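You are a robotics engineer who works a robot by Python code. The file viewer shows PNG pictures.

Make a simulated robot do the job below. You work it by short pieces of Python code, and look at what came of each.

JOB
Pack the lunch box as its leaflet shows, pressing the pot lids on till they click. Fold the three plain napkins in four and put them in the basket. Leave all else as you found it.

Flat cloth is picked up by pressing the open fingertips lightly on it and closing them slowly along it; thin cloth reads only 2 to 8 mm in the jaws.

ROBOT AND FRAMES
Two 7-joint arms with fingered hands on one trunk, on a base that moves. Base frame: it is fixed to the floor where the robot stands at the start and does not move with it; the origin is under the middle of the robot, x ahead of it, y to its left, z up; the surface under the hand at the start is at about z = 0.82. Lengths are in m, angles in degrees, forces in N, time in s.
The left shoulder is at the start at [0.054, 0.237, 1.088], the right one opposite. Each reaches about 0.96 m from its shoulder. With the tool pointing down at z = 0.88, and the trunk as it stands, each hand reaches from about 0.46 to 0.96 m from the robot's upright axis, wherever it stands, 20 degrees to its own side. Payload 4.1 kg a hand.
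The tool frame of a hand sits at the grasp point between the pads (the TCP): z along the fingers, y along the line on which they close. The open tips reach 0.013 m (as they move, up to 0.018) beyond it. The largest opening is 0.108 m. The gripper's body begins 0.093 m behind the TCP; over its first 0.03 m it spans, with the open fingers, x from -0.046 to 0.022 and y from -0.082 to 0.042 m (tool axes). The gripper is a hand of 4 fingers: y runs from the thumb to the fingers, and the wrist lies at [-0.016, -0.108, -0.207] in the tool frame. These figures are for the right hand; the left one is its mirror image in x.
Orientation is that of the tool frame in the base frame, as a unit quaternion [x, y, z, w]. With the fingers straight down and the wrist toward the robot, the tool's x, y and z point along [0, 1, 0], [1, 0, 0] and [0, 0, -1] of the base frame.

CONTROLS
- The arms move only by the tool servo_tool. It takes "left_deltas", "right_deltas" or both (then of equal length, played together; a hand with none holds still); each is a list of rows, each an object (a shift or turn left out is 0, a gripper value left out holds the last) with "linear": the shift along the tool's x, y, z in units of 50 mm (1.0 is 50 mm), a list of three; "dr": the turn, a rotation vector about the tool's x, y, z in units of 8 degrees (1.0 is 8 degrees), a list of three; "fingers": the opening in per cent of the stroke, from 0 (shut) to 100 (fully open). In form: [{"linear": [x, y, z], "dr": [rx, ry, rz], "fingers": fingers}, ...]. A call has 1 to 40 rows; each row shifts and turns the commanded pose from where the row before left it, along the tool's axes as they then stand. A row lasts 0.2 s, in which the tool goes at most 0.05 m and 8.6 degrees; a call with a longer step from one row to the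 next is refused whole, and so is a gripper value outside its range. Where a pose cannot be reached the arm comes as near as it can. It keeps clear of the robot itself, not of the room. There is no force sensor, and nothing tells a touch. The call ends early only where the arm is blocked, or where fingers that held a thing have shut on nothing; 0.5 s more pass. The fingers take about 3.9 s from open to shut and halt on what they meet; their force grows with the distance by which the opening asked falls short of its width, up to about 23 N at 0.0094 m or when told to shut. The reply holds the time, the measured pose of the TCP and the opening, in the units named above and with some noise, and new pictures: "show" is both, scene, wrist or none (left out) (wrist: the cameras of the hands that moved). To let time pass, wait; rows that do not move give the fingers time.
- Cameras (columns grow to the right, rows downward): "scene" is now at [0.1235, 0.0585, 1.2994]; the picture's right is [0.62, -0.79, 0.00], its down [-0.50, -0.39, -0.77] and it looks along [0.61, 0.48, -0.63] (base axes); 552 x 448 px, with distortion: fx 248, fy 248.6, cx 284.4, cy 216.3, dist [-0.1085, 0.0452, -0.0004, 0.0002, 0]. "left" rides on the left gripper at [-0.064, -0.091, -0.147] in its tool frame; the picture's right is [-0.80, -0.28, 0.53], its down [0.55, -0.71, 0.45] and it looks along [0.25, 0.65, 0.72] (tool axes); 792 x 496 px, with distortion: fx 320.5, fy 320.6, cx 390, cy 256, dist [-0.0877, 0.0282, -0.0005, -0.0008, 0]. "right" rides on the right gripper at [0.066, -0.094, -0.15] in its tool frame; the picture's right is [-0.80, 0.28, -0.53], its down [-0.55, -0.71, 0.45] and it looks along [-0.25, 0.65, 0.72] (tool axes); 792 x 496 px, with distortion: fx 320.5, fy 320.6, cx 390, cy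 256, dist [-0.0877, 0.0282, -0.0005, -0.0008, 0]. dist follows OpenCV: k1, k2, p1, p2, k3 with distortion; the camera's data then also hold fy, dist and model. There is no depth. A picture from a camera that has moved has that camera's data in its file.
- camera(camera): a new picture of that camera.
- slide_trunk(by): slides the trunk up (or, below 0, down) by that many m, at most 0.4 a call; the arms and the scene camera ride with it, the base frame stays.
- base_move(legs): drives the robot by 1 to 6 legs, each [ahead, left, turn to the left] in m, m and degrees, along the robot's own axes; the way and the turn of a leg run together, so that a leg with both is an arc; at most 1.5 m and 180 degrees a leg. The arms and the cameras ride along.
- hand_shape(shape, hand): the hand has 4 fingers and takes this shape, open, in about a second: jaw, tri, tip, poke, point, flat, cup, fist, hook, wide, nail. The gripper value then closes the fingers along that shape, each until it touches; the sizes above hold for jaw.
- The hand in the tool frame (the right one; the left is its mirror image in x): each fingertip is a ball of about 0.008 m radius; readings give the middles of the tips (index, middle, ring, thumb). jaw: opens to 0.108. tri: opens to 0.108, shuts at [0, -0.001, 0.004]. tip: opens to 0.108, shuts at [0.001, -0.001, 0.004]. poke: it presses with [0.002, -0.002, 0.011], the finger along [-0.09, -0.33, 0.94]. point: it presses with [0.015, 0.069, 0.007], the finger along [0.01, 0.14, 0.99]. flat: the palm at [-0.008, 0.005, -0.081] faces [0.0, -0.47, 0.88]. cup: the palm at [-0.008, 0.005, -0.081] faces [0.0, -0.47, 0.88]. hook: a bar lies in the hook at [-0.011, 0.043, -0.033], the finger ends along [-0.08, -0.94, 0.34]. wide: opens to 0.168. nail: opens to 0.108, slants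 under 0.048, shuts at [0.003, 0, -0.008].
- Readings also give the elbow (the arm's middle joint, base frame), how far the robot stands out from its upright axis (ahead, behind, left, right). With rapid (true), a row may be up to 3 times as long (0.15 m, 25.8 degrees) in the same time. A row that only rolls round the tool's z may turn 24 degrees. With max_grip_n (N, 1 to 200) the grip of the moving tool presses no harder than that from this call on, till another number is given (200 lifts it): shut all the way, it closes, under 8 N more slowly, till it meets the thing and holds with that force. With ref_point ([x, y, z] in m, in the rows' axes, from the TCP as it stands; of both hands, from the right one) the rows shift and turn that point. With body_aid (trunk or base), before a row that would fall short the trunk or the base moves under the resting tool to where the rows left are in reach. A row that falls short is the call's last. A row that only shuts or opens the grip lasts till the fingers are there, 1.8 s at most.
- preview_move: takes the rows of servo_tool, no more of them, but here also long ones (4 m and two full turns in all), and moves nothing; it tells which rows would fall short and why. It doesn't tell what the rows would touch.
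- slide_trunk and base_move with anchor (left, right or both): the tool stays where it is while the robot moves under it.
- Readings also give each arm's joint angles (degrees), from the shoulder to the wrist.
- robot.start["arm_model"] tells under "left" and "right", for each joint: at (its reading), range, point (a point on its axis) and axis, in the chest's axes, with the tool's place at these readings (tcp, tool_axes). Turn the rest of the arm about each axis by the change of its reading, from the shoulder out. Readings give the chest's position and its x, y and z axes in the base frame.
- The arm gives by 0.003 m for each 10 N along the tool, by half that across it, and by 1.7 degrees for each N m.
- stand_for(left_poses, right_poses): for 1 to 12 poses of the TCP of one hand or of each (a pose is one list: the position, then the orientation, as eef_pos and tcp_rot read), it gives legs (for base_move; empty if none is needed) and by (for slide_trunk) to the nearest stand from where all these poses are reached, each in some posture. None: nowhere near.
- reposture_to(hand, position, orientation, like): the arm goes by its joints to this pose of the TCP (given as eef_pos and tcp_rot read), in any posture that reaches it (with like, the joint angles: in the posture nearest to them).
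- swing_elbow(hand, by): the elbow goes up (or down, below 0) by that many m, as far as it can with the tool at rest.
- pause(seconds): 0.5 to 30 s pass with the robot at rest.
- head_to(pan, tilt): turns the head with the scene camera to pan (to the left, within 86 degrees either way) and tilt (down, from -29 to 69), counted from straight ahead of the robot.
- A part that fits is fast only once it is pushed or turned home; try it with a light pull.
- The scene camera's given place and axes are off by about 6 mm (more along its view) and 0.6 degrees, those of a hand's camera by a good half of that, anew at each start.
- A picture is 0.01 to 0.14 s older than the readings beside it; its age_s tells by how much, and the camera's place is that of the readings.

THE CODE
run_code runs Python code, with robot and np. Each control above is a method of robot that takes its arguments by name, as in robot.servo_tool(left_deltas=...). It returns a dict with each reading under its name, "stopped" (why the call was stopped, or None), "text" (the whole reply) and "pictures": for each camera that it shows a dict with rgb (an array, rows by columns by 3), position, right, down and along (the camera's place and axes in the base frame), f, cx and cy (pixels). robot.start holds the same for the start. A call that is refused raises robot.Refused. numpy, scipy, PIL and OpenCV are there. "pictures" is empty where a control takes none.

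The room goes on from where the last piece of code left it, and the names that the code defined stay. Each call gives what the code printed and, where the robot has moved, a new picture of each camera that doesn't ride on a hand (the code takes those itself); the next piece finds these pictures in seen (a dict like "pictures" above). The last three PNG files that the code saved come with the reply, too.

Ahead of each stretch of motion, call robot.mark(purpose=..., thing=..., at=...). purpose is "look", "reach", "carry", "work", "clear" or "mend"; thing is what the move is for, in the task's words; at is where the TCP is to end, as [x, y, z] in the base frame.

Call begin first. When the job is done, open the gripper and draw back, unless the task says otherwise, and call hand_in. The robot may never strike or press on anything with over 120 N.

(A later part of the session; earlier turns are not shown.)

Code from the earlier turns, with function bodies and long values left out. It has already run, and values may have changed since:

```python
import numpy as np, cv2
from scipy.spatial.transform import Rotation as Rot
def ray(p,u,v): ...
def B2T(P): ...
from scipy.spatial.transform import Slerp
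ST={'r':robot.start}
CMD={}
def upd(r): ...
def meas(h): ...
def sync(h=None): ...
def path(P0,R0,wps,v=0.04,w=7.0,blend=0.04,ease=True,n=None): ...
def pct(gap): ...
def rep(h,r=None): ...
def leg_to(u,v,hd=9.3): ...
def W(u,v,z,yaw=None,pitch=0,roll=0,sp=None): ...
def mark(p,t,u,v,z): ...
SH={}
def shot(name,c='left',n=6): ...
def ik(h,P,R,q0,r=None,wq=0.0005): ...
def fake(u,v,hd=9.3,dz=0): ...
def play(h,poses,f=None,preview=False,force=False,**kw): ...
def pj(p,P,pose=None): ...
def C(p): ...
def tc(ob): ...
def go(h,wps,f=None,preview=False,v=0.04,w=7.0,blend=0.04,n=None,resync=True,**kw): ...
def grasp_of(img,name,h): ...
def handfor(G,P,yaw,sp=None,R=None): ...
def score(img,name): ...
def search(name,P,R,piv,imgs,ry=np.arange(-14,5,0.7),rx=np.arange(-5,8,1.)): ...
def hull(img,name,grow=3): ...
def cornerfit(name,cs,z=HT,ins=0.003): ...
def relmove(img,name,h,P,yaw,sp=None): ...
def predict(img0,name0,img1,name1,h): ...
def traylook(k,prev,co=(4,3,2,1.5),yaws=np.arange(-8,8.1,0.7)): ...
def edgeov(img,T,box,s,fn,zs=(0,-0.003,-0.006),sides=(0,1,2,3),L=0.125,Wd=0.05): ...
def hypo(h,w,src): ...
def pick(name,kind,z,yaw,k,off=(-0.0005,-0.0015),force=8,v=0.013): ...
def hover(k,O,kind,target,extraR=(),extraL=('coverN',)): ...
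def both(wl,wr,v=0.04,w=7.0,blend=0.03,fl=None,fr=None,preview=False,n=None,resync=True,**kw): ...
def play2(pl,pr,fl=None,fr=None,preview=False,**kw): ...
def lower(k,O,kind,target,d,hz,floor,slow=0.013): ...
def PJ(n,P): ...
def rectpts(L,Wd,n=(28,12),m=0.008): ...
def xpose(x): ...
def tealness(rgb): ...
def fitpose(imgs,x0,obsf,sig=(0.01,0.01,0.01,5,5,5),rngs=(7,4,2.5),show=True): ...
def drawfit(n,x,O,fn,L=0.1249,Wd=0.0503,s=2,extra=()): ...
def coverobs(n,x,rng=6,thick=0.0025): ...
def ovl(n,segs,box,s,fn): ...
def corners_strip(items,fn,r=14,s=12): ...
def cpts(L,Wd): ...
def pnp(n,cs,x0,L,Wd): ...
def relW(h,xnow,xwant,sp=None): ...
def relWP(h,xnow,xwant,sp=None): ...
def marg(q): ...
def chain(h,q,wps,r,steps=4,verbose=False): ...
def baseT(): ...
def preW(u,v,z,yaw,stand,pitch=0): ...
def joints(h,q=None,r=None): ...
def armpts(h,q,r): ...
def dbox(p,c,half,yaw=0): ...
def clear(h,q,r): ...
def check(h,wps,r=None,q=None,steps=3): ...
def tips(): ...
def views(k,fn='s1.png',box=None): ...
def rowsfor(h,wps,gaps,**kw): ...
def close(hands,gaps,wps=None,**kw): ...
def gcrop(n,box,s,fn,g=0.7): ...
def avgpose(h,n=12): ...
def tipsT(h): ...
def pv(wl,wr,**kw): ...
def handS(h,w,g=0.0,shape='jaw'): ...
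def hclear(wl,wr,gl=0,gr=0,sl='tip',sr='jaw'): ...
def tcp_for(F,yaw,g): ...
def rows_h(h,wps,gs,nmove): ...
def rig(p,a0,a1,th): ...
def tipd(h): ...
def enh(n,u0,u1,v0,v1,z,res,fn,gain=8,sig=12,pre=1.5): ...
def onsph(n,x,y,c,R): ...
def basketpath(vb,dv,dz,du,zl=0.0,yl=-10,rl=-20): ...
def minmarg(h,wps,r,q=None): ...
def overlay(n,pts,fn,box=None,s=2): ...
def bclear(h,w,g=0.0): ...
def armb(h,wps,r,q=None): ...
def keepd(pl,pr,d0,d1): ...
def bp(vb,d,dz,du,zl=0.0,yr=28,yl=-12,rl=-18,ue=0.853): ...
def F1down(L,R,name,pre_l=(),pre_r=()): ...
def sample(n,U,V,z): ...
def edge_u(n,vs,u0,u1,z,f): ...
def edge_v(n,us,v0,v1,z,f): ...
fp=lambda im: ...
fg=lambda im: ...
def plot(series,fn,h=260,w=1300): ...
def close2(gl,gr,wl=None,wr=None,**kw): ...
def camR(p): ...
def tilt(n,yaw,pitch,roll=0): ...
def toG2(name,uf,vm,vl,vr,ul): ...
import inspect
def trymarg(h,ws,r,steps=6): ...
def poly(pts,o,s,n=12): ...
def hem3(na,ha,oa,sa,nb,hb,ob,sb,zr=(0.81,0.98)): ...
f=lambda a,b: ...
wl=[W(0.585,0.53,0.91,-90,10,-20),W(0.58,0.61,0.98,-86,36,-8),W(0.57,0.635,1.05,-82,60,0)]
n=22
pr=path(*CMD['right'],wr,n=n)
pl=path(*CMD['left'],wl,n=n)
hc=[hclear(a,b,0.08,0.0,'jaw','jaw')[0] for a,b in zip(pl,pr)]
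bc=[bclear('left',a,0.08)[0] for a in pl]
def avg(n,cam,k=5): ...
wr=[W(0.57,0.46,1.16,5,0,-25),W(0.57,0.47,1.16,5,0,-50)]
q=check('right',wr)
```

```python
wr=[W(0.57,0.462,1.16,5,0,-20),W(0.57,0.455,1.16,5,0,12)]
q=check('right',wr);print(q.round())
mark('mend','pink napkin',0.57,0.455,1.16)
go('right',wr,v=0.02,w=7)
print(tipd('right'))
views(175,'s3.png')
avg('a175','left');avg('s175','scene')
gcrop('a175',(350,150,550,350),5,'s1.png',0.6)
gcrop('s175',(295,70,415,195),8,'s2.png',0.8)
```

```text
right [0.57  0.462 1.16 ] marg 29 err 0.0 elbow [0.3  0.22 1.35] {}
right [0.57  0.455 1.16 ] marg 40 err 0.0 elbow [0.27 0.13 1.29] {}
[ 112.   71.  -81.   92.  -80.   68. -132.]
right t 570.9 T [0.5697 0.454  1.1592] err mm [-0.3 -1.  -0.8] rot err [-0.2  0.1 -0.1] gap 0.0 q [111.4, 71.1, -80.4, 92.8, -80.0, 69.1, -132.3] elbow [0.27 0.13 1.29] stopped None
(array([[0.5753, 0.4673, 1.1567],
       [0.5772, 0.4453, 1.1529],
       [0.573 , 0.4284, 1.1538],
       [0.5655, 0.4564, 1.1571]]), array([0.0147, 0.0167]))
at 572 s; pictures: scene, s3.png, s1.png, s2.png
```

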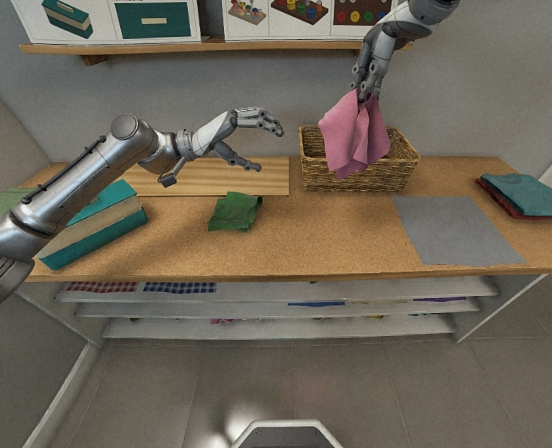

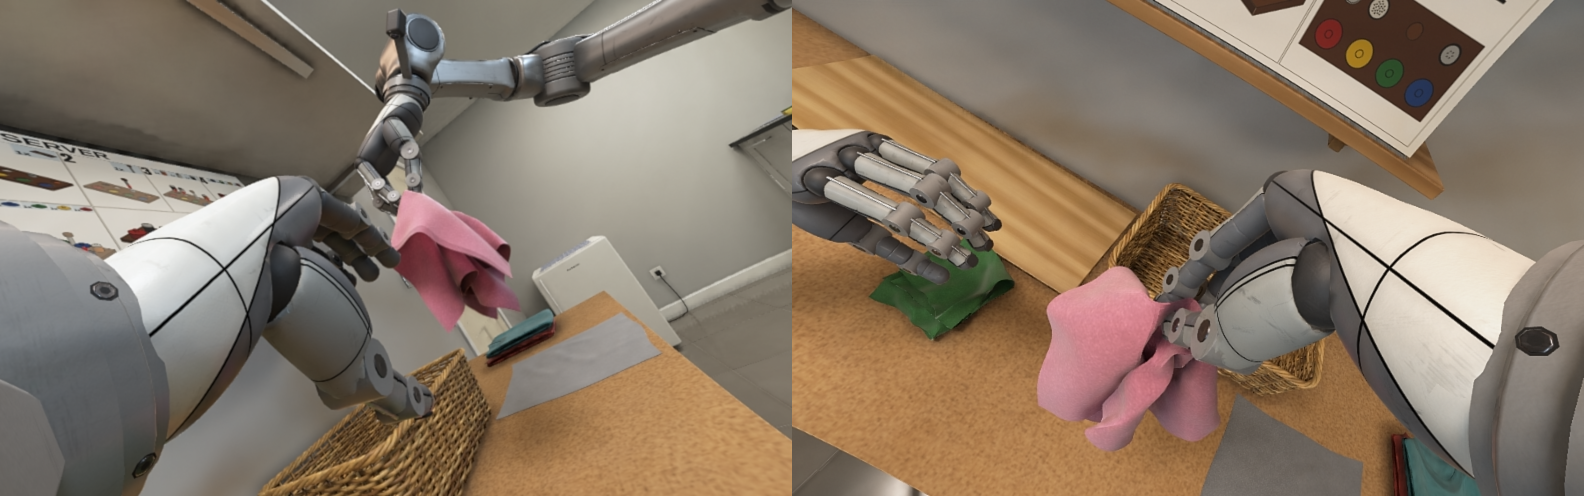

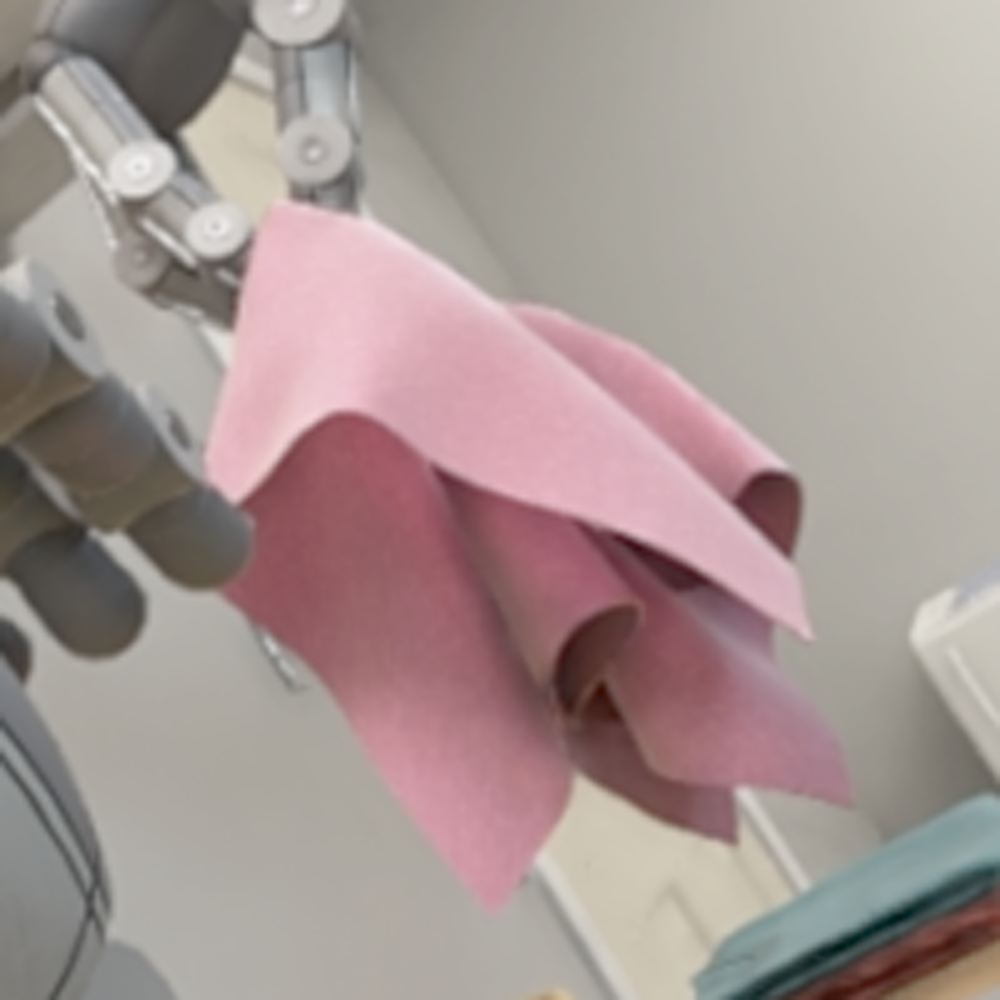

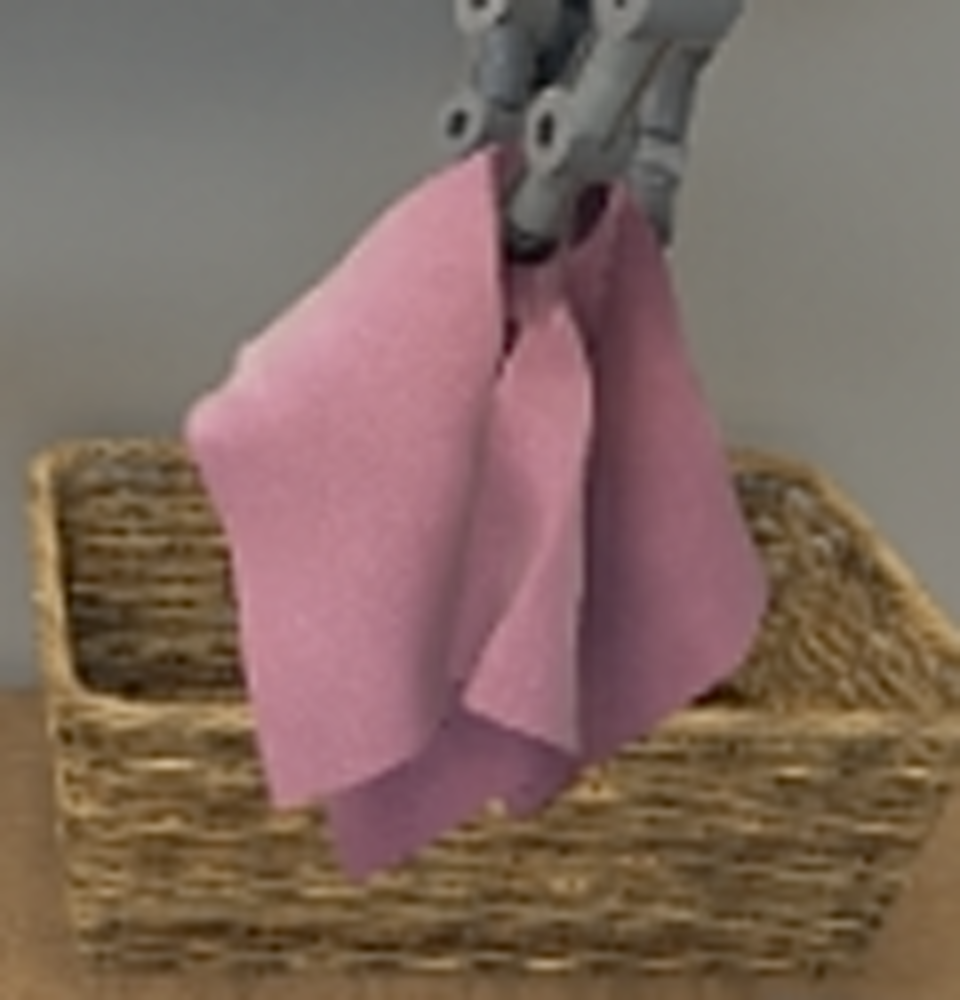

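```python
A_=lambda x,y:(350+x/5,150+y/5); S_=lambda x,y:(295+x/8,70+y/8)
f=lambda a,s: tc([('a175',*A_(*a)),('s175',*S_(*s))])
print('outer near');f((812,640),(280,805)); print('inner near');f((852,805),(355,885)); print('inner far');f((737,842),(515,815)); print('hood near peak');f((345,410),(190,420));print('hood far peak');f((215,480),(240,352))
print('near fold',);f((770,472),(465,705))
c=C('a175'); o=np.array(c['position']); print(o)
for nm,p in [('apex',(600,610)),('far side',(553,680)),('near side',(640,612)),('neck',(608,680)),('neckfar',(572,728)),('outerfar',(497,915))]:
    d=ray(c,*A_(*p)); d=d/np.linalg.norm(d)
    print(nm,[((o+d*t).round(3).tolist(),round(float(np.linalg.norm(o+d*t-np.array([0.57,0.44,1.15]))),3)) for t in (0.29,0.31,0.33,0.35,0.37)])
```

```text
outer near
[0.516  0.5077 1.026 ] [array([1.5, 0.7]), array([-0. , -0.7])]
inner near
[0.5297 0.4814 0.9934] [array([2.2, 1.1]), array([ 0., -1.])]
inner far
[0.5651 0.4288 0.9915] [array([1. , 0.5]), array([ 0. , -0.5])]
hood near peak
[0.5597 0.5314 1.1055] [array([-0.5, -0.3]), array([0.1, 0.3])]
hood far peak
[0.5938 0.5155 1.1117] [array([1.1, 0.6]), array([-0.2, -0.6])]
near fold
[0.5098 0.4674 1.0569] [array([0.7, 0.3]), array([-0. , -0.4])]
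[0.47947224 0.80402593 1.04247151]
apex [([0.543, 0.521, 1.051], 0.131), ([0.547, 0.502, 1.052], 0.118), ([0.551, 0.482, 1.052], 0.108), ([0.556, 0.463, 1.053], 0.101), ([0.56, 0.443, 1.053], 0.097)]
far side [([0.556, 0.524, 1.045], 0.136), ([0.561, 0.505, 1.045], 0.124), ([0.566, 0.486, 1.045], 0.114), ([0.572, 0.466, 1.045], 0.108), ([0.577, 0.447, 1.045], 0.105)]
near side [([0.537, 0.52, 1.047], 0.134), ([0.541, 0.5, 1.047], 0.123), ([0.545, 0.481, 1.048], 0.113), ([0.549, 0.461, 1.048], 0.106), ([0.553, 0.441, 1.048], 0.103)]
neck [([0.548, 0.522, 1.04], 0.139), ([0.553, 0.503, 1.04], 0.128), ([0.557, 0.483, 1.039], 0.119), ([0.562, 0.464, 1.039], 0.114), ([0.567, 0.445, 1.039], 0.111)]
neckfar [([0.558, 0.525, 1.036], 0.143), ([0.563, 0.506, 1.036], 0.132), ([0.568, 0.486, 1.035], 0.124), ([0.574, 0.467, 1.035], 0.119), ([0.579, 0.448, 1.034], 0.116)]
outerfar [([0.584, 0.535, 1.015], 0.165), ([0.591, 0.516, 1.013], 0.158), ([0.599, 0.498, 1.011], 0.153), ([0.606, 0.479, 1.01], 0.15), ([0.613, 0.461, 1.008], 0.15)]
at 572 s; pictures: none, as the robot has not moved
```

```python
mark('reach','pink napkin',0.565,0.58,1.015)
wl=[W(0.568,0.582,1.015,-80,60,0)]
check('left',wl); print(hclear(wl[0],CMD['right'],0.05,0,'jaw','jaw'))
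go('left',wl,f=pct(0.05),v=0.02)
views(176,'s3.png')
avg('a176','left');avg('s176','scene')
gcrop('a176',(370,100,590,320),4.5,'s1.png',0.6)
```

```text
left [0.568 0.582 1.015] marg 29 err 0.0 elbow [0.32 1.07 0.97] {'box': np.float64(0.074)}
(0.122, 14, 16)
left t 574.4 T [0.5685 0.5826 1.0153] err mm [0.5 0.6 0.3] rot err [-0.   0.3 -0.2] gap 0.05 q [53.5, 49.4, -39.4, 109.7, 134.5, -22.5, -53.7] elbow [0.32 1.07 0.98] stopped None
at 574 s; pictures: scene, s3.png, s1.png
```

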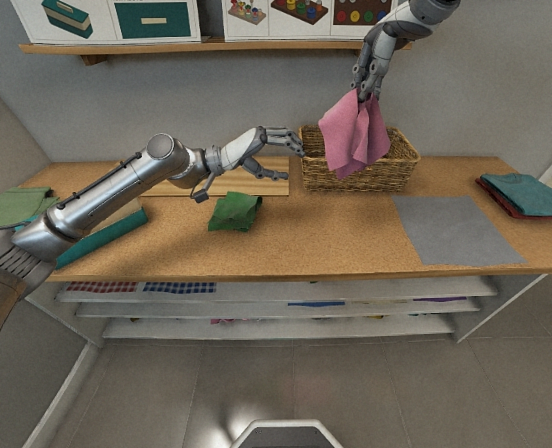

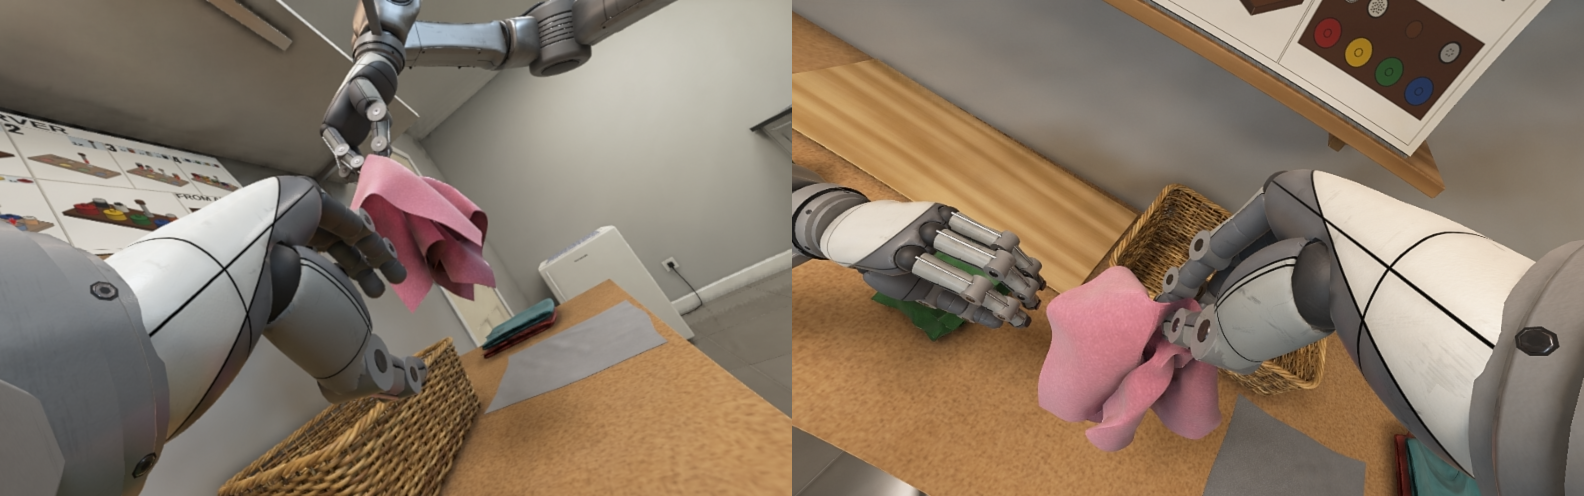

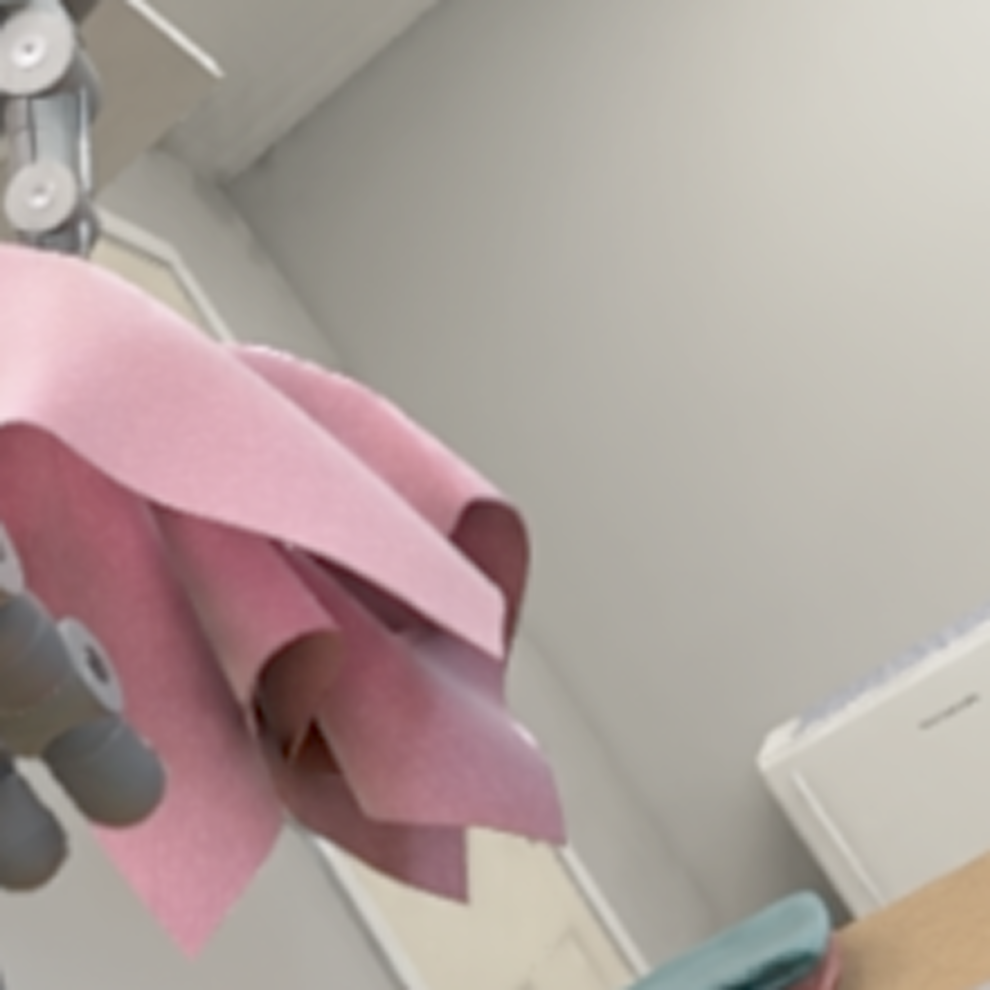

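```python
B_=lambda x,y:(370+x/4.5,100+y/4.5)
f=lambda a,s: tc([('a175',*A_(*a)),('a176',*B_(*s))])
for nm,a,b in [('outer near c',(812,640),(503,660)),('inner near c',(852,805),(567,845)),('inner far c',(737,842),(468,903)),('outer far c',(497,915),(195,960)),('near side',(640,610),(340,635)),('apex',(600,610),(298,637)),('far side',(553,680),(252,705)),('neck',(607,680),(314,716)),('kink',(660,775),(368,818)),('neck2',(578,718),(290,760)),('ohem',(435,465),(145,495)),('ohem2',(590,522),(290,540))]:
    print(nm,end=' ');f(a,b)
print('ridge');f((585,525),(275,545));f((450,480),(155,505))
```

```text
outer near c [0.5171 0.5051 1.027 ] [array([-0.,  0.]), array([ 0., -0.])]
inner near c [0.5323 0.472  0.9939] [array([ 0.1, -0.1]), array([-0.1,  0.2])]
inner far c [0.5659 0.4311 0.9923] [array([-0.2,  0.7]), array([ 0.3, -0.8])]
outer far c [0.5985 0.4976 1.0115] [array([ 0. , -0.1]), array([-0. ,  0.1])]
near side [0.5422 0.4918 1.0479] [array([ 0.3, -0.4]), array([-0.3,  0.5])]
apex [0.5486 0.4934 1.0519] [array([ 0.2, -0.3]), array([-0.2,  0.4])]
far side [0.5625 0.4972 1.0455] [array([ 0.5, -0.8]), array([-0.5,  1. ])]
neck [0.5582 0.4803 1.0397] [array([ 0.1, -0.2]), array([-0.1,  0.2])]
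kink [0.5605 0.4776 1.0178] [array([-0. ,  0.1]), array([ 0. , -0.1])]
neck2 [0.5698 0.4725 1.0359] [array([ 0. , -0.1]), array([-0. ,  0.1])]
ohem [0.5636 0.4807 1.096 ] [array([ 0.4, -0.5]), array([-0.4,  0.6])]
ohem2 [0.5402 0.494  1.0673] [array([ 0.5, -0.7]), array([-0.6,  0.9])]
ridge
[0.5402 0.5023 1.0665] [array([ 0.1, -0.2]), array([-0.2,  0.3])]
[0.5605 0.4886 1.0904] [array([ 0.4, -0.7]), array([-0.5,  0.8])]
at 574 s; pictures: none, as the robot has not moved
```

```python
wl=[W(0.572,0.555,1.018,-12,0,-80),W(0.566,0.505,1.022,-12,0,-80,sp=0.015)]
q=check('left',wl,steps=8);print(q.round())
print([hclear(w,CMD['right'],0.02,0,'jaw','jaw') for w in wl],[bclear('left',w,0.02) for w in wl])
sync();pl=path(*CMD['left'],wl,v=0.02,blend=0.01);print(len(pl))
play('left',pl,pct(0.018),True)
```

```text
left [0.572 0.555 1.018] marg 0 err 0.0 elbow [0.36 1.06 1.16] {}
left [0.566 0.505 1.022] marg 0 err 0.0 elbow [0.38 1.02 1.17] {}
[ 92.  52. -87. 112. 164.  13.  19.]
[(0.137, 16, 16), (0.113, 15, 16)] [(0.084, 22, 0.232), (0.085, 22, 0.234)]
17
every row is in reach
left fingertips at the last pose, as now bent (base frame): [[0.509, 0.582, 1.031], [0.51, 0.586, 1.012], [0.511, 0.592, 0.996], [0.444, 0.588, 1.019]]
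at 574 s; pictures: scene
```

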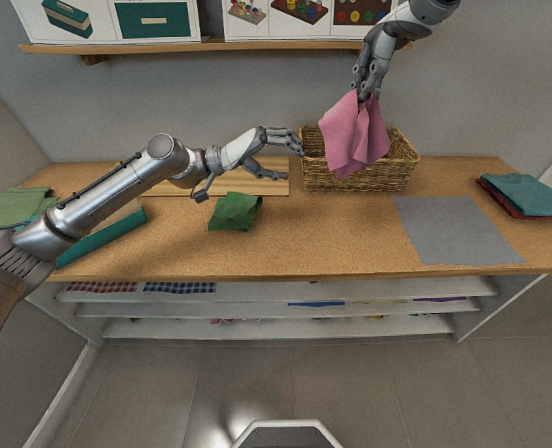

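```python
def trace(h,ws,r=None,steps=8):
    r=r or ST['r'];q=np.array(ST['r'][h+'_joint angles']); prev=meas(h); out=[]
    for w in ws:
        m=99;em=0
        for t in np.linspace(0,1,steps+1)[1:]:
            P=prev[0]+(w[0]-prev[0])*t; R=Slerp([0,1],Rot.concatenate([prev[1],w[1]]))(t)
            q,e=ik(h,P,R,q,r); m=min(m,marg(q));em=max(em,e)
        prev=w; out.append((round(m),round(float(em),2),q.round().astype(int).tolist()))
    return out
for y,p,ro in [(-12,0,-80),(-20,0,-75),(-25,0,-70),(-12,0,-65),(-20,-15,-70),(-20,15,-70)]:
    print(y,p,ro)
    for o_ in trace('left',[W(0.57,0.555,1.018,y,p,ro),W(0.559,0.485,1.06,y,p,ro),W(0.57,0.56,1.13,-12,0,-25)]): print('   ',o_)
```

```text
-12 0 -80
    (0, 0.0, [86, 58, -82, 113, 164, 7, 16])
    (0, 0.0, [100, 51, -91, 113, 164, 16, 26])
    (0, 0.0, [154, 35, -138, 104, 160, -14, 40])
-20 0 -75
    (0, 0.0, [89, 57, -83, 107, 164, -6, 13])
    (0, 0.0, [100, 51, -89, 107, 164, 2, 22])
    (0, 0.0, [155, 34, -138, 104, 162, -14, 39])
-25 0 -70
    (0, 0.0, [92, 56, -85, 103, 164, -13, 11])
    (0, 0.0, [102, 50, -90, 102, 164, -7, 19])
    (0, 0.0, [155, 34, -138, 104, 163, -14, 38])
-12 0 -65
    (0, 0.0, [110, 56, -106, 113, 164, 9, 22])
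    (0, 0.0, [122, 46, -111, 112, 164, 15, 34])
    (0, 0.0, [154, 35, -138, 104, 160, -14, 40])
-20 -15 -70
    (4, 0.0, [89, 53, -79, 94, 160, -30, 16])
    (4, 0.0, [97, 47, -83, 94, 160, -24, 22])
    (6, 0.0, [154, 36, -137, 105, 155, -13, 45])
-20 15 -70
    (0, 0.0, [104, 57, -102, 118, 164, 22, 19])
    (0, 0.0, [120, 45, -112, 117, 164, 31, 34])
    (0, 0.0, [154, 35, -138, 104, 159, -14, 41])
at 574 s; pictures: none, as the robot has not moved
```

```python
def trace2(h,ws,r,steps=8):
    q=np.array(ST['r'][h+'_joint angles']); prev=meas(h); r0=ST['r']; b0=baseT()
    tgt=B2T(r['chest position'])
    for t in np.linspace(0,1,6)[1:]:
        q,e=ik(h,prev[0],prev[1],q,fake(b0[0]+(tgt[0]-b0[0])*t,b0[1]+(tgt[1]-b0[1])*t))
    out=[(round(marg(q)),round(float(e),2),q.round().astype(int).tolist())]
    for w in ws:
        m=99;em=0
        for t in np.linspace(0,1,steps+1)[1:]:
            P=prev[0]+(w[0]-prev[0])*t; R=Slerp([0,1],Rot.concatenate([prev[1],w[1]]))(t)
            q,e=ik(h,P,R,q,r); m=min(m,marg(q));em=max(em,e)
        prev=w; out.append((round(m),round(float(em),2),q.round().astype(int).tolist()))
    return out
for su,sv,du in [(-0.049,0.606,0.09),(-0.049,0.36,0),(-0.1,0.36,0),(-0.049,0.36,0.06)]:
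    print(su,sv,du)
    for o_ in trace2('left',[W(0.57+du,0.555,1.018,-14,0,-76),W(0.559+du,0.485,1.06,-14,0,-76),W(0.57+du,0.56,1.13,-12,0,-25)],fake(su,sv)): print('   ',o_)
    print(trace2('right',[W(0.57+du,0.455,1.16,5,0,12)],fake(su,sv)))
```

```text
-0.049 0.606 0.09
    (29, 0.0, [53, 49, -39, 108, 135, -24, -54])
    (0, 0.0, [87, 50, -81, 90, 164, -11, 13])
    (0, 0.0, [97, 45, -87, 90, 164, -4, 21])
    (0, 0.0, [141, 33, -132, 84, 156, -24, 36])
[(40, 0.0, [111, 70, -81, 92, -80, 69, -132]), (28, 0.0, [108, 61, -81, 72, -79, 68, -144])]
-0.049 0.36 0
    (12, 0.0, [36, 60, -13, 94, 152, -58, -66])
    (6, 0.0, [57, 80, -52, 104, 158, -31, 13])
    (7, 0.0, [71, 79, -62, 113, 152, -20, 25])
    (18, 0.0, [110, 83, -87, 114, 107, -49, 53])
[(45, 0.0, [120, 39, -83, 77, -84, 70, -114]), (45, 0.0, [120, 39, -83, 77, -84, 70, -114])]
-0.1 0.36 0
    (15, 0.0, [43, 56, -16, 82, 149, -64, -67])
    (9, 0.0, [61, 73, -53, 93, 155, -36, 14])
    (9, 0.0, [72, 73, -62, 102, 151, -25, 24])
    (18, 0.0, [108, 77, -87, 104, 109, -50, 47])
[(46, 0.0, [118, 35, -83, 66, -83, 69, -122]), (46, 0.0, [118, 35, -83, 66, -84, 69, -122])]
-0.049 0.36 0.06
    (12, 0.0, [36, 60, -13, 94, 152, -58, -66])
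    (9, 0.0, [61, 72, -53, 91, 154, -37, 14])
    (10, 0.0, [71, 71, -61, 100, 150, -26, 24])
    (19, 0.0, [107, 76, -86, 102, 109, -51, 46])
[(45, 0.0, [120, 39, -83, 77, -84, 70, -114]), (45, 0.0, [117, 34, -83, 63, -84, 69, -124])]
at 574 s; pictures: none, as the robot has not moved
```

```python
mark('carry','pink napkin',0.57,0.455,1.16)
r=upd(robot.base_move(legs=[leg_to(-0.049,0.36)],anchor='both')); sync(); print(baseT(), r['stopped']); print(r['text'][:300])
rep('left');rep('right');print(tipd('right')[1])
views(177,'s3.png')
avg('a177','left');avg('s177','scene')
gcrop('a177',(370,100,590,320),4.5,'s1.png',0.6)
gcrop('s177',(180,60,330,200),6,'s2.png',0.8)
```

```text
(np.float64(-0.052441184688402136), np.float64(0.36476932731313483), 0.0) None
time_s: 580.5
left_eef_pos: [0.4669, 0.6704, 1.0147]
left_tcp_rot: [0.853, 0.146, 0.082, 0.494]
left_finger_gap: 0.05
left_shape: jaw
left_fingertips: [[-0.0091, 0.0335, 0.0033], [0.01, 0.0325, 0.0036], [0.0265, 0.034, 0.0001], [0.0029, -0.0326, 0.0031]]
left_joint angles: [34.8, 60.2, -11.4, 96.2, 
left t 580.5 T [0.5691 0.5861 1.0147] err mm [0. 0. 0.] rot err [0. 0. 0.] gap 0.05 q [34.8, 60.2, -11.4, 96.2, 150.4, -56.9, -64.5] elbow [0.22 0.91 0.96] stopped None
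right t 580.5 T [0.57   0.458  1.1591] err mm [0. 0. 0.] rot err [0. 0. 0.] gap 0.0 q [120.7, 40.3, -83.1, 78.9, -84.3, 69.6, -112.9] elbow [0.35 0.08 1.33] stopped None
[0.0147 0.0167]
at 581 s; pictures: scene, s3.png, s1.png, s2.png
```

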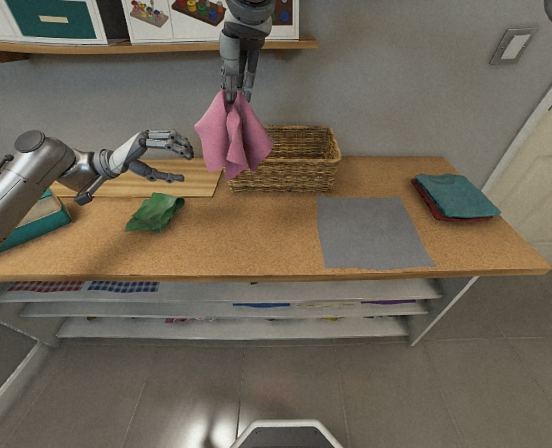

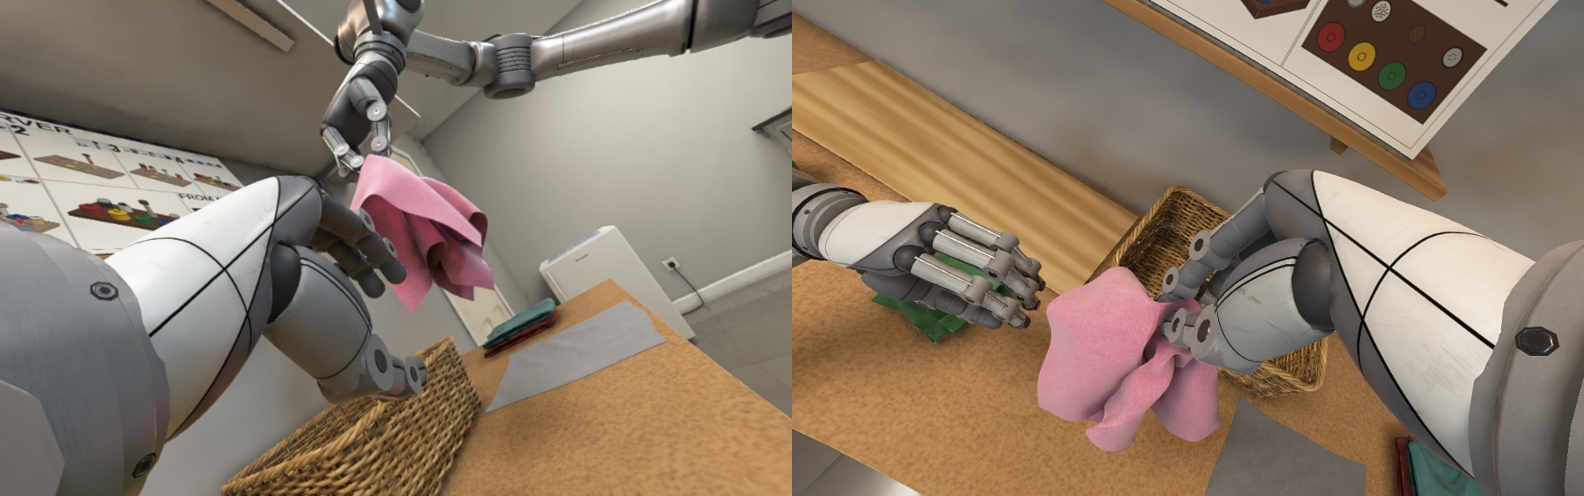

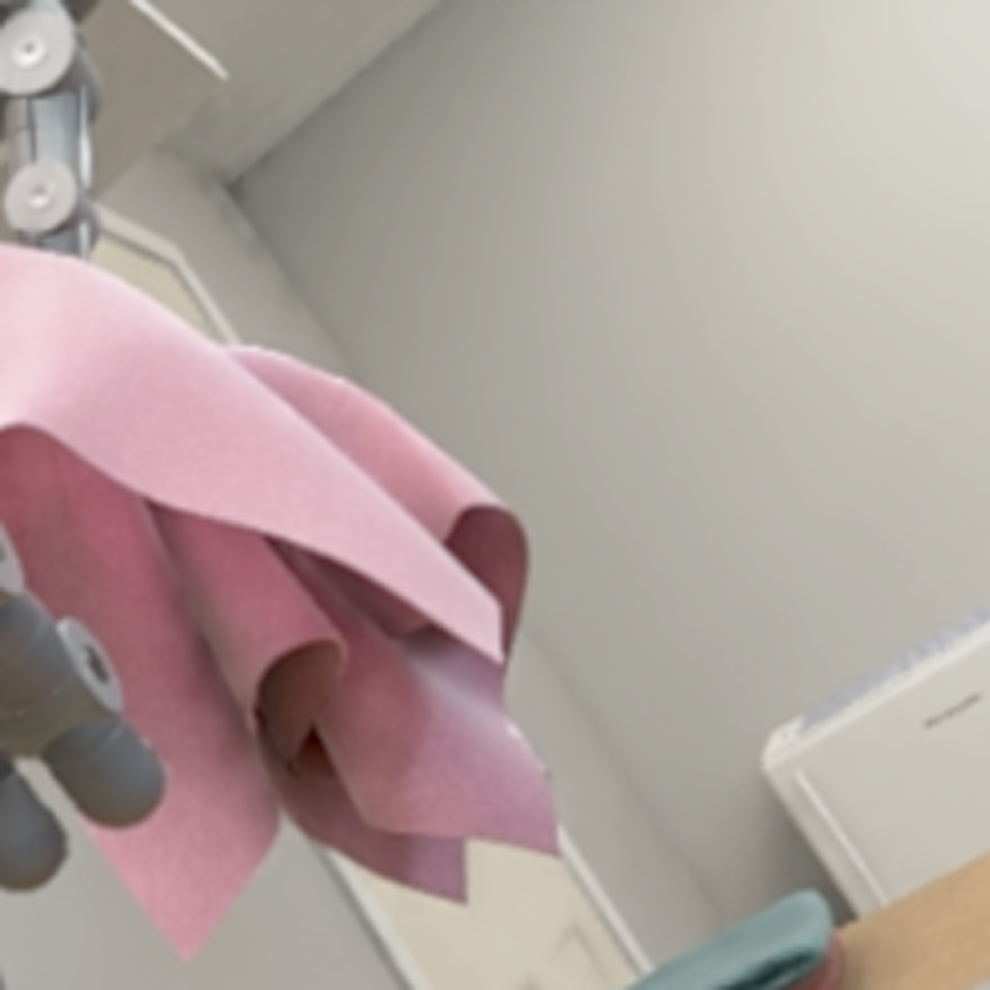

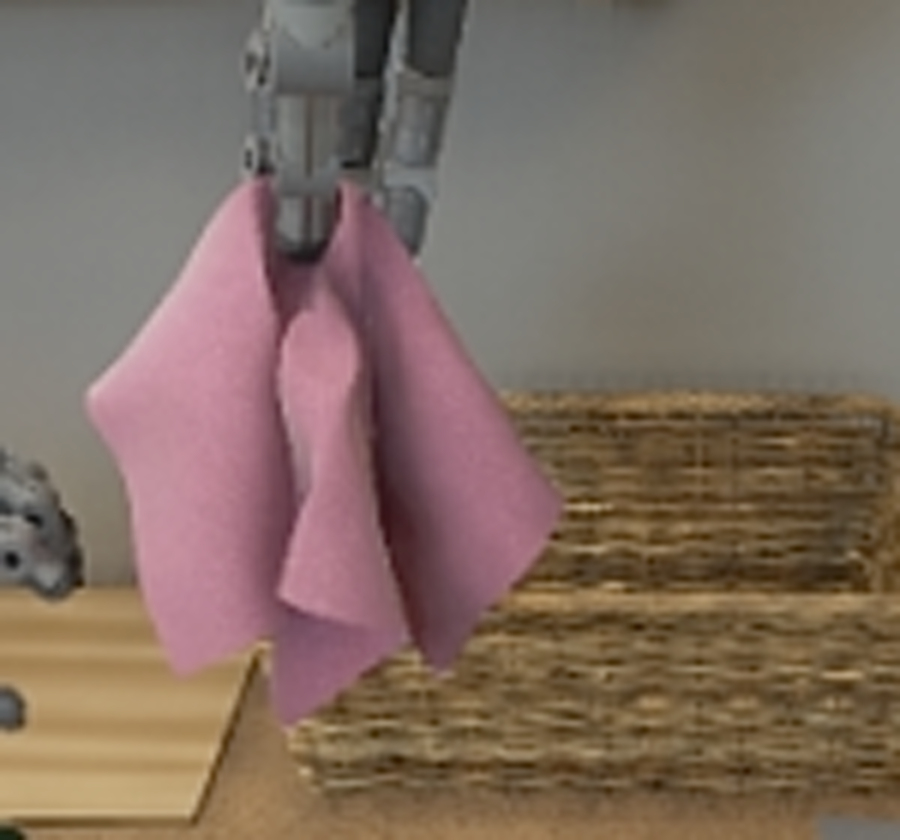

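```python
wl=[W(0.57,0.56,1.016,-14,0,-76),W(0.566,0.503,1.021,-14,0,-76,sp=0.015)]
print([hclear(w,CMD['right'],0.02,0,'jaw','jaw') for w in wl],[bclear('left',w,0.02) for w in wl])
mark('reach','pink napkin',0.56,0.485,1.06)
go('left',wl,f=pct(0.02),v=0.02,blend=0.01)
print(tipsT('left'))
views(178,'s3.png')
gcrop('s178',(150,60,300,200),6,'s2.png',0.8)
```

```text
[(0.139, 16, 16), (0.111, 15, 16)] [(0.086, 22, 0.23), (0.084, 22, 0.23)]
left t 585.9 T [0.566  0.5018 1.0211] err mm [ 0.  -1.2  0.1] rot err [-0.1 -0.   0.1] gap 0.0211 q [54.3, 74.6, -47.0, 114.7, 133.1, -22.1, 36.3] elbow [0.23 0.93 1.08] stopped None
[[0.5824 0.4918 1.029 ]
 [0.5832 0.4964 1.0101]
 [0.5842 0.5037 0.994 ]
 [0.548  0.5034 1.0198]]
at 586 s; pictures: scene, s3.png, s2.png
```

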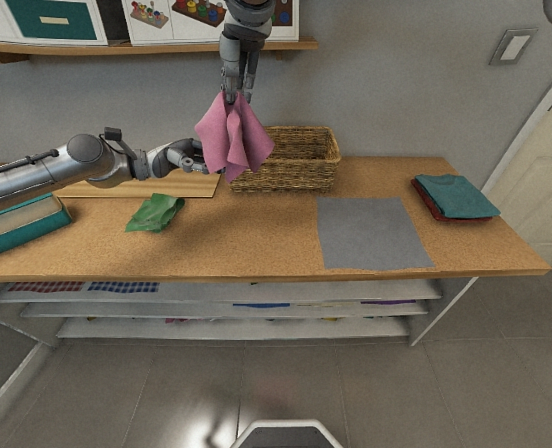

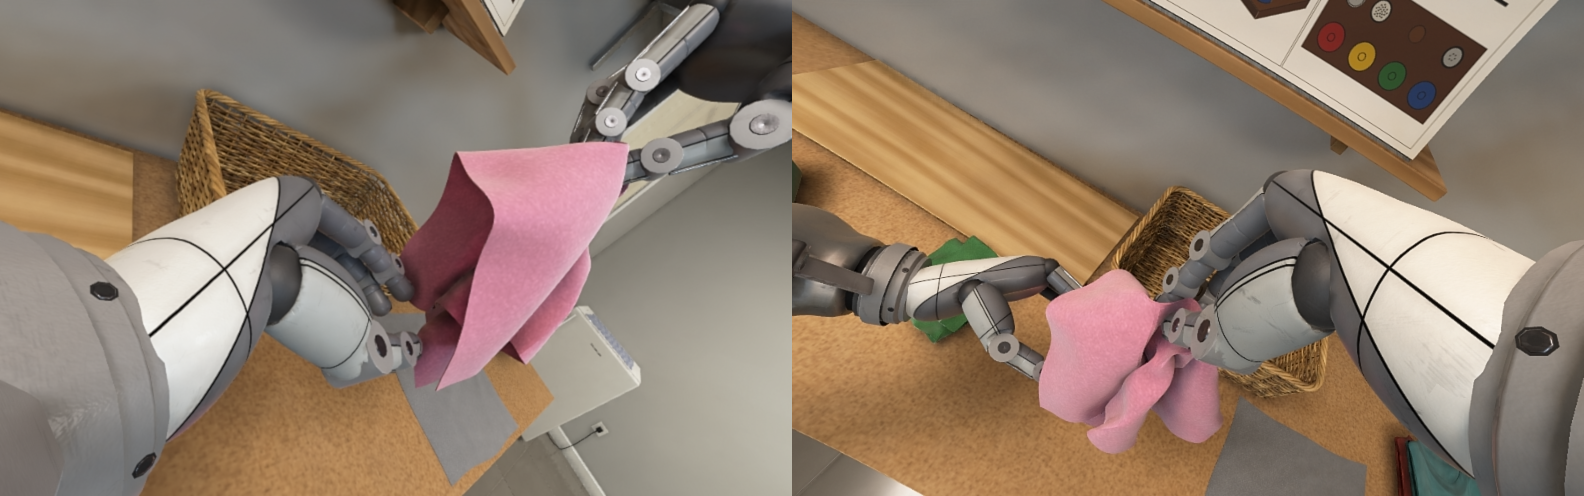

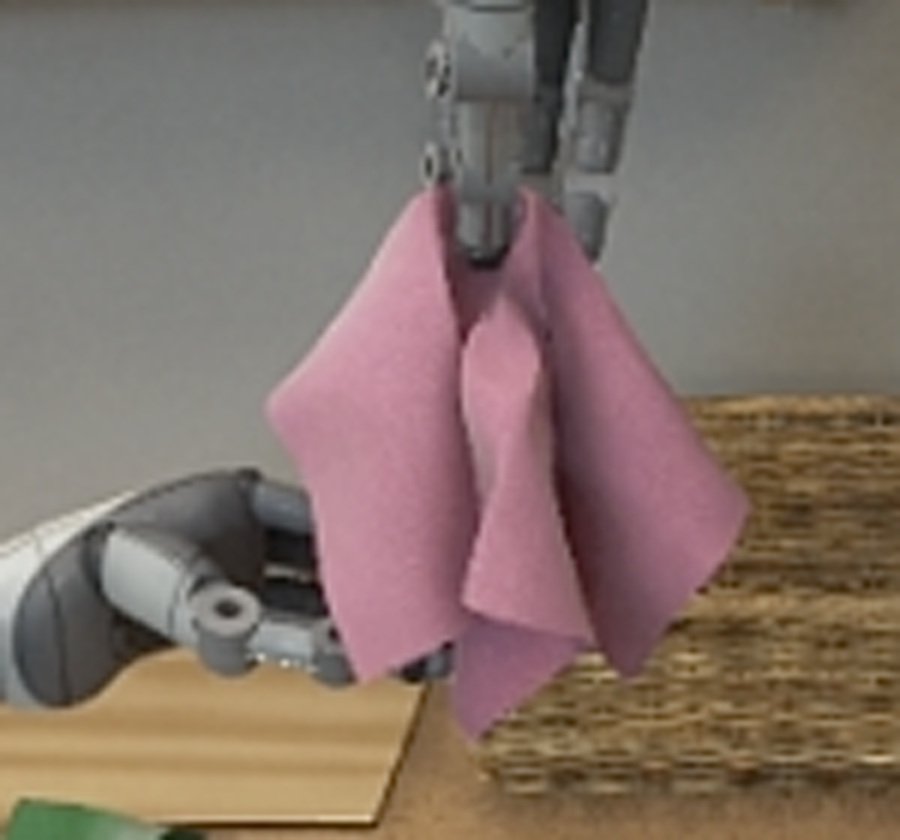

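```python
avg('a178','left')
gcrop('a178',(370,220,520,400),6,'s1.png',0.55)
c=C('a178')
for nm,P in [('apex',(0.549,0.498,1.05)),('near',(0.542,0.495,1.046)),('far',(0.5625,0.50,1.044)),('neck',(0.558,0.483,1.038)),('kink',(0.5605,0.481,1.016))]:
    p=np.array(PJ(c,np.array(P))).ravel(); print(nm,((p[:2]-[370,220])*6).round())
```

```text
Traceback (most recent call last):
  File "code284", line 5, in <module>
    p=np.array(PJ(c,np.array(P))).ravel(); print(nm,((p[:2]-[370,220])*6).round())
               ~~^^^^^^^^^^^^^^^
  File "code99", line 2, in PJ
    return np.asarray(pj(SH[n],np.atleast_2d(P)))[:,:2]
                         ~~^^^
TypeError: unhashable type: 'dict'
at 586 s; pictures: s1.png
```

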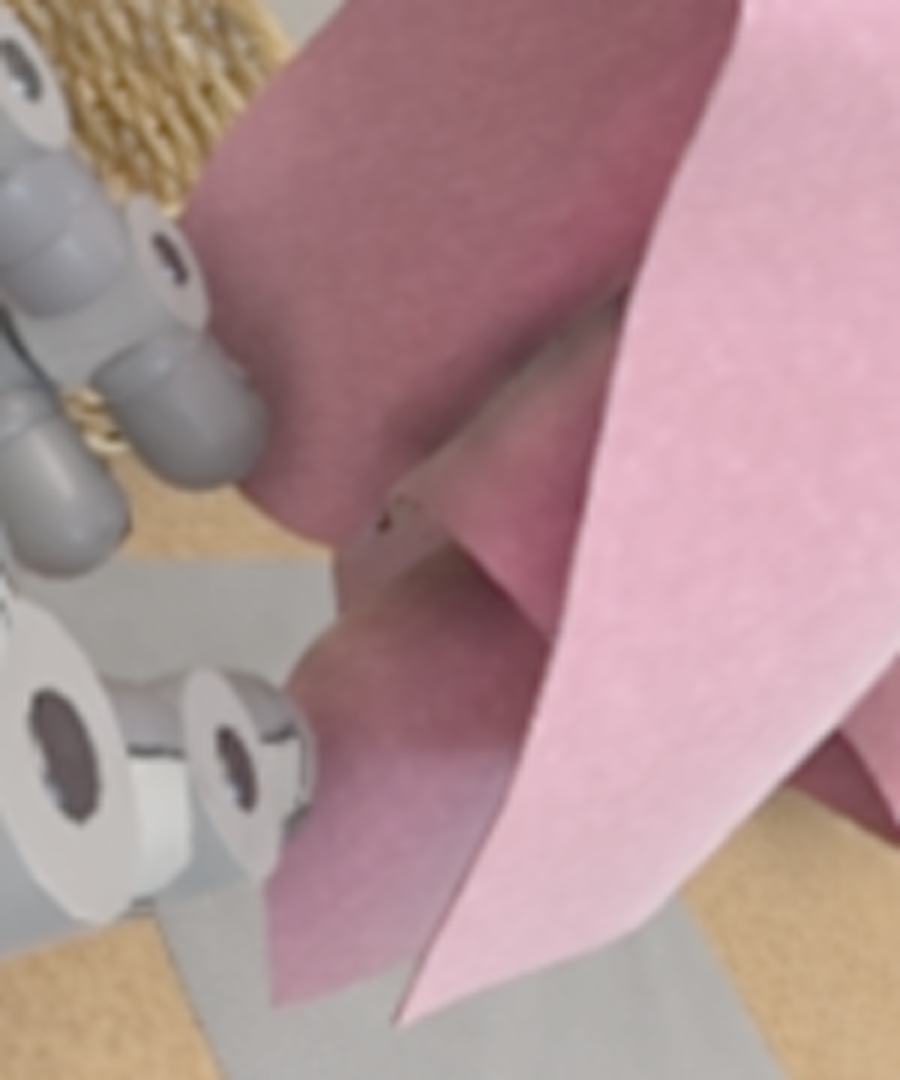

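```python
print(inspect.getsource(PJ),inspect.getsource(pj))
for nm,P in [('apex',(0.549,0.498,1.05)),('near',(0.542,0.495,1.046)),('far',(0.5625,0.50,1.044)),('neck',(0.558,0.483,1.038)),('kink',(0.5605,0.481,1.016)),('onear',(0.517,0.508,1.026))]:
    print(nm,((PJ('a178',np.array(P))[0]-[370,220])*6).round())
ha=[(258,700),(266,668),(290,648),(320,640),(340,645),(346,665)]
hb=[(385,510),(405,494),(440,522),(470,555),(510,600),(550,640)]
hem3('a177',ha,(370,100),4.5,'a178',hb,(370,220),6,zr=(1.0,1.1));
```

```text
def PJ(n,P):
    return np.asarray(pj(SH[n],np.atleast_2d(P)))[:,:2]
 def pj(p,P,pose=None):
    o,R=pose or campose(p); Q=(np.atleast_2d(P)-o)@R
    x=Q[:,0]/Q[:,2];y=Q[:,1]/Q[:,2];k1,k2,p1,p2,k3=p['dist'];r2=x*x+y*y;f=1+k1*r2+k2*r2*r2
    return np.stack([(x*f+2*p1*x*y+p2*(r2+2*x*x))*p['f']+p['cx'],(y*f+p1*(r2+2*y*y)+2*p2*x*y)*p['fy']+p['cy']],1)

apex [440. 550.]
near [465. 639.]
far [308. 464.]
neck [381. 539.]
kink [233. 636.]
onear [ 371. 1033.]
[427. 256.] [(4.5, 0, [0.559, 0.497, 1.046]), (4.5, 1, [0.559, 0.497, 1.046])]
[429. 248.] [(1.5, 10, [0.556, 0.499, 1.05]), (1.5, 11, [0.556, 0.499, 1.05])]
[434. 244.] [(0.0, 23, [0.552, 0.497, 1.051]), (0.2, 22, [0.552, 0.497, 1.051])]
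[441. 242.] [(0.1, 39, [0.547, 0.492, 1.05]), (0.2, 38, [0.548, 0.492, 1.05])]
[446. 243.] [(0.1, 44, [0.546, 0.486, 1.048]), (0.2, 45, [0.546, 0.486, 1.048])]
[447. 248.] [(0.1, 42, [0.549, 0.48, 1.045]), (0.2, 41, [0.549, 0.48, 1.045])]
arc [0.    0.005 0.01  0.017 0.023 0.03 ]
at 586 s; pictures: none, as the robot has not moved
```

```python
wl=[W(0.560,0.494,1.027,-11,0,-76),W(0.560,0.485,1.059,-9,0,-76)]
sync('left')
close(['left'],[0.026,0.031,0.031,0.031,0.031,0.031,0.031],wps={'left':wl})
print(tipsT('left'))
views(179,'s3.png');avg('a179','left')
gcrop('a179',(340,220,520,400),5.5,'s1.png',0.55)
```

```text
left t 588.0 T [0.5595 0.4854 1.0583] err mm [-0.5  0.4 -0.7] rot err [-0.2  0.1 -0.1] gap 0.0316 q [71.4, 81.0, -66.6, 122.8, 124.1, -7.4, 52.8] elbow [0.23 0.93 1.15] stopped None
[[0.5811 0.4746 1.0656]
 [0.5817 0.4806 1.0473]
 [0.5839 0.4881 1.0316]
 [0.5354 0.4862 1.0564]]
at 588 s; pictures: scene, s3.png, s1.png
```

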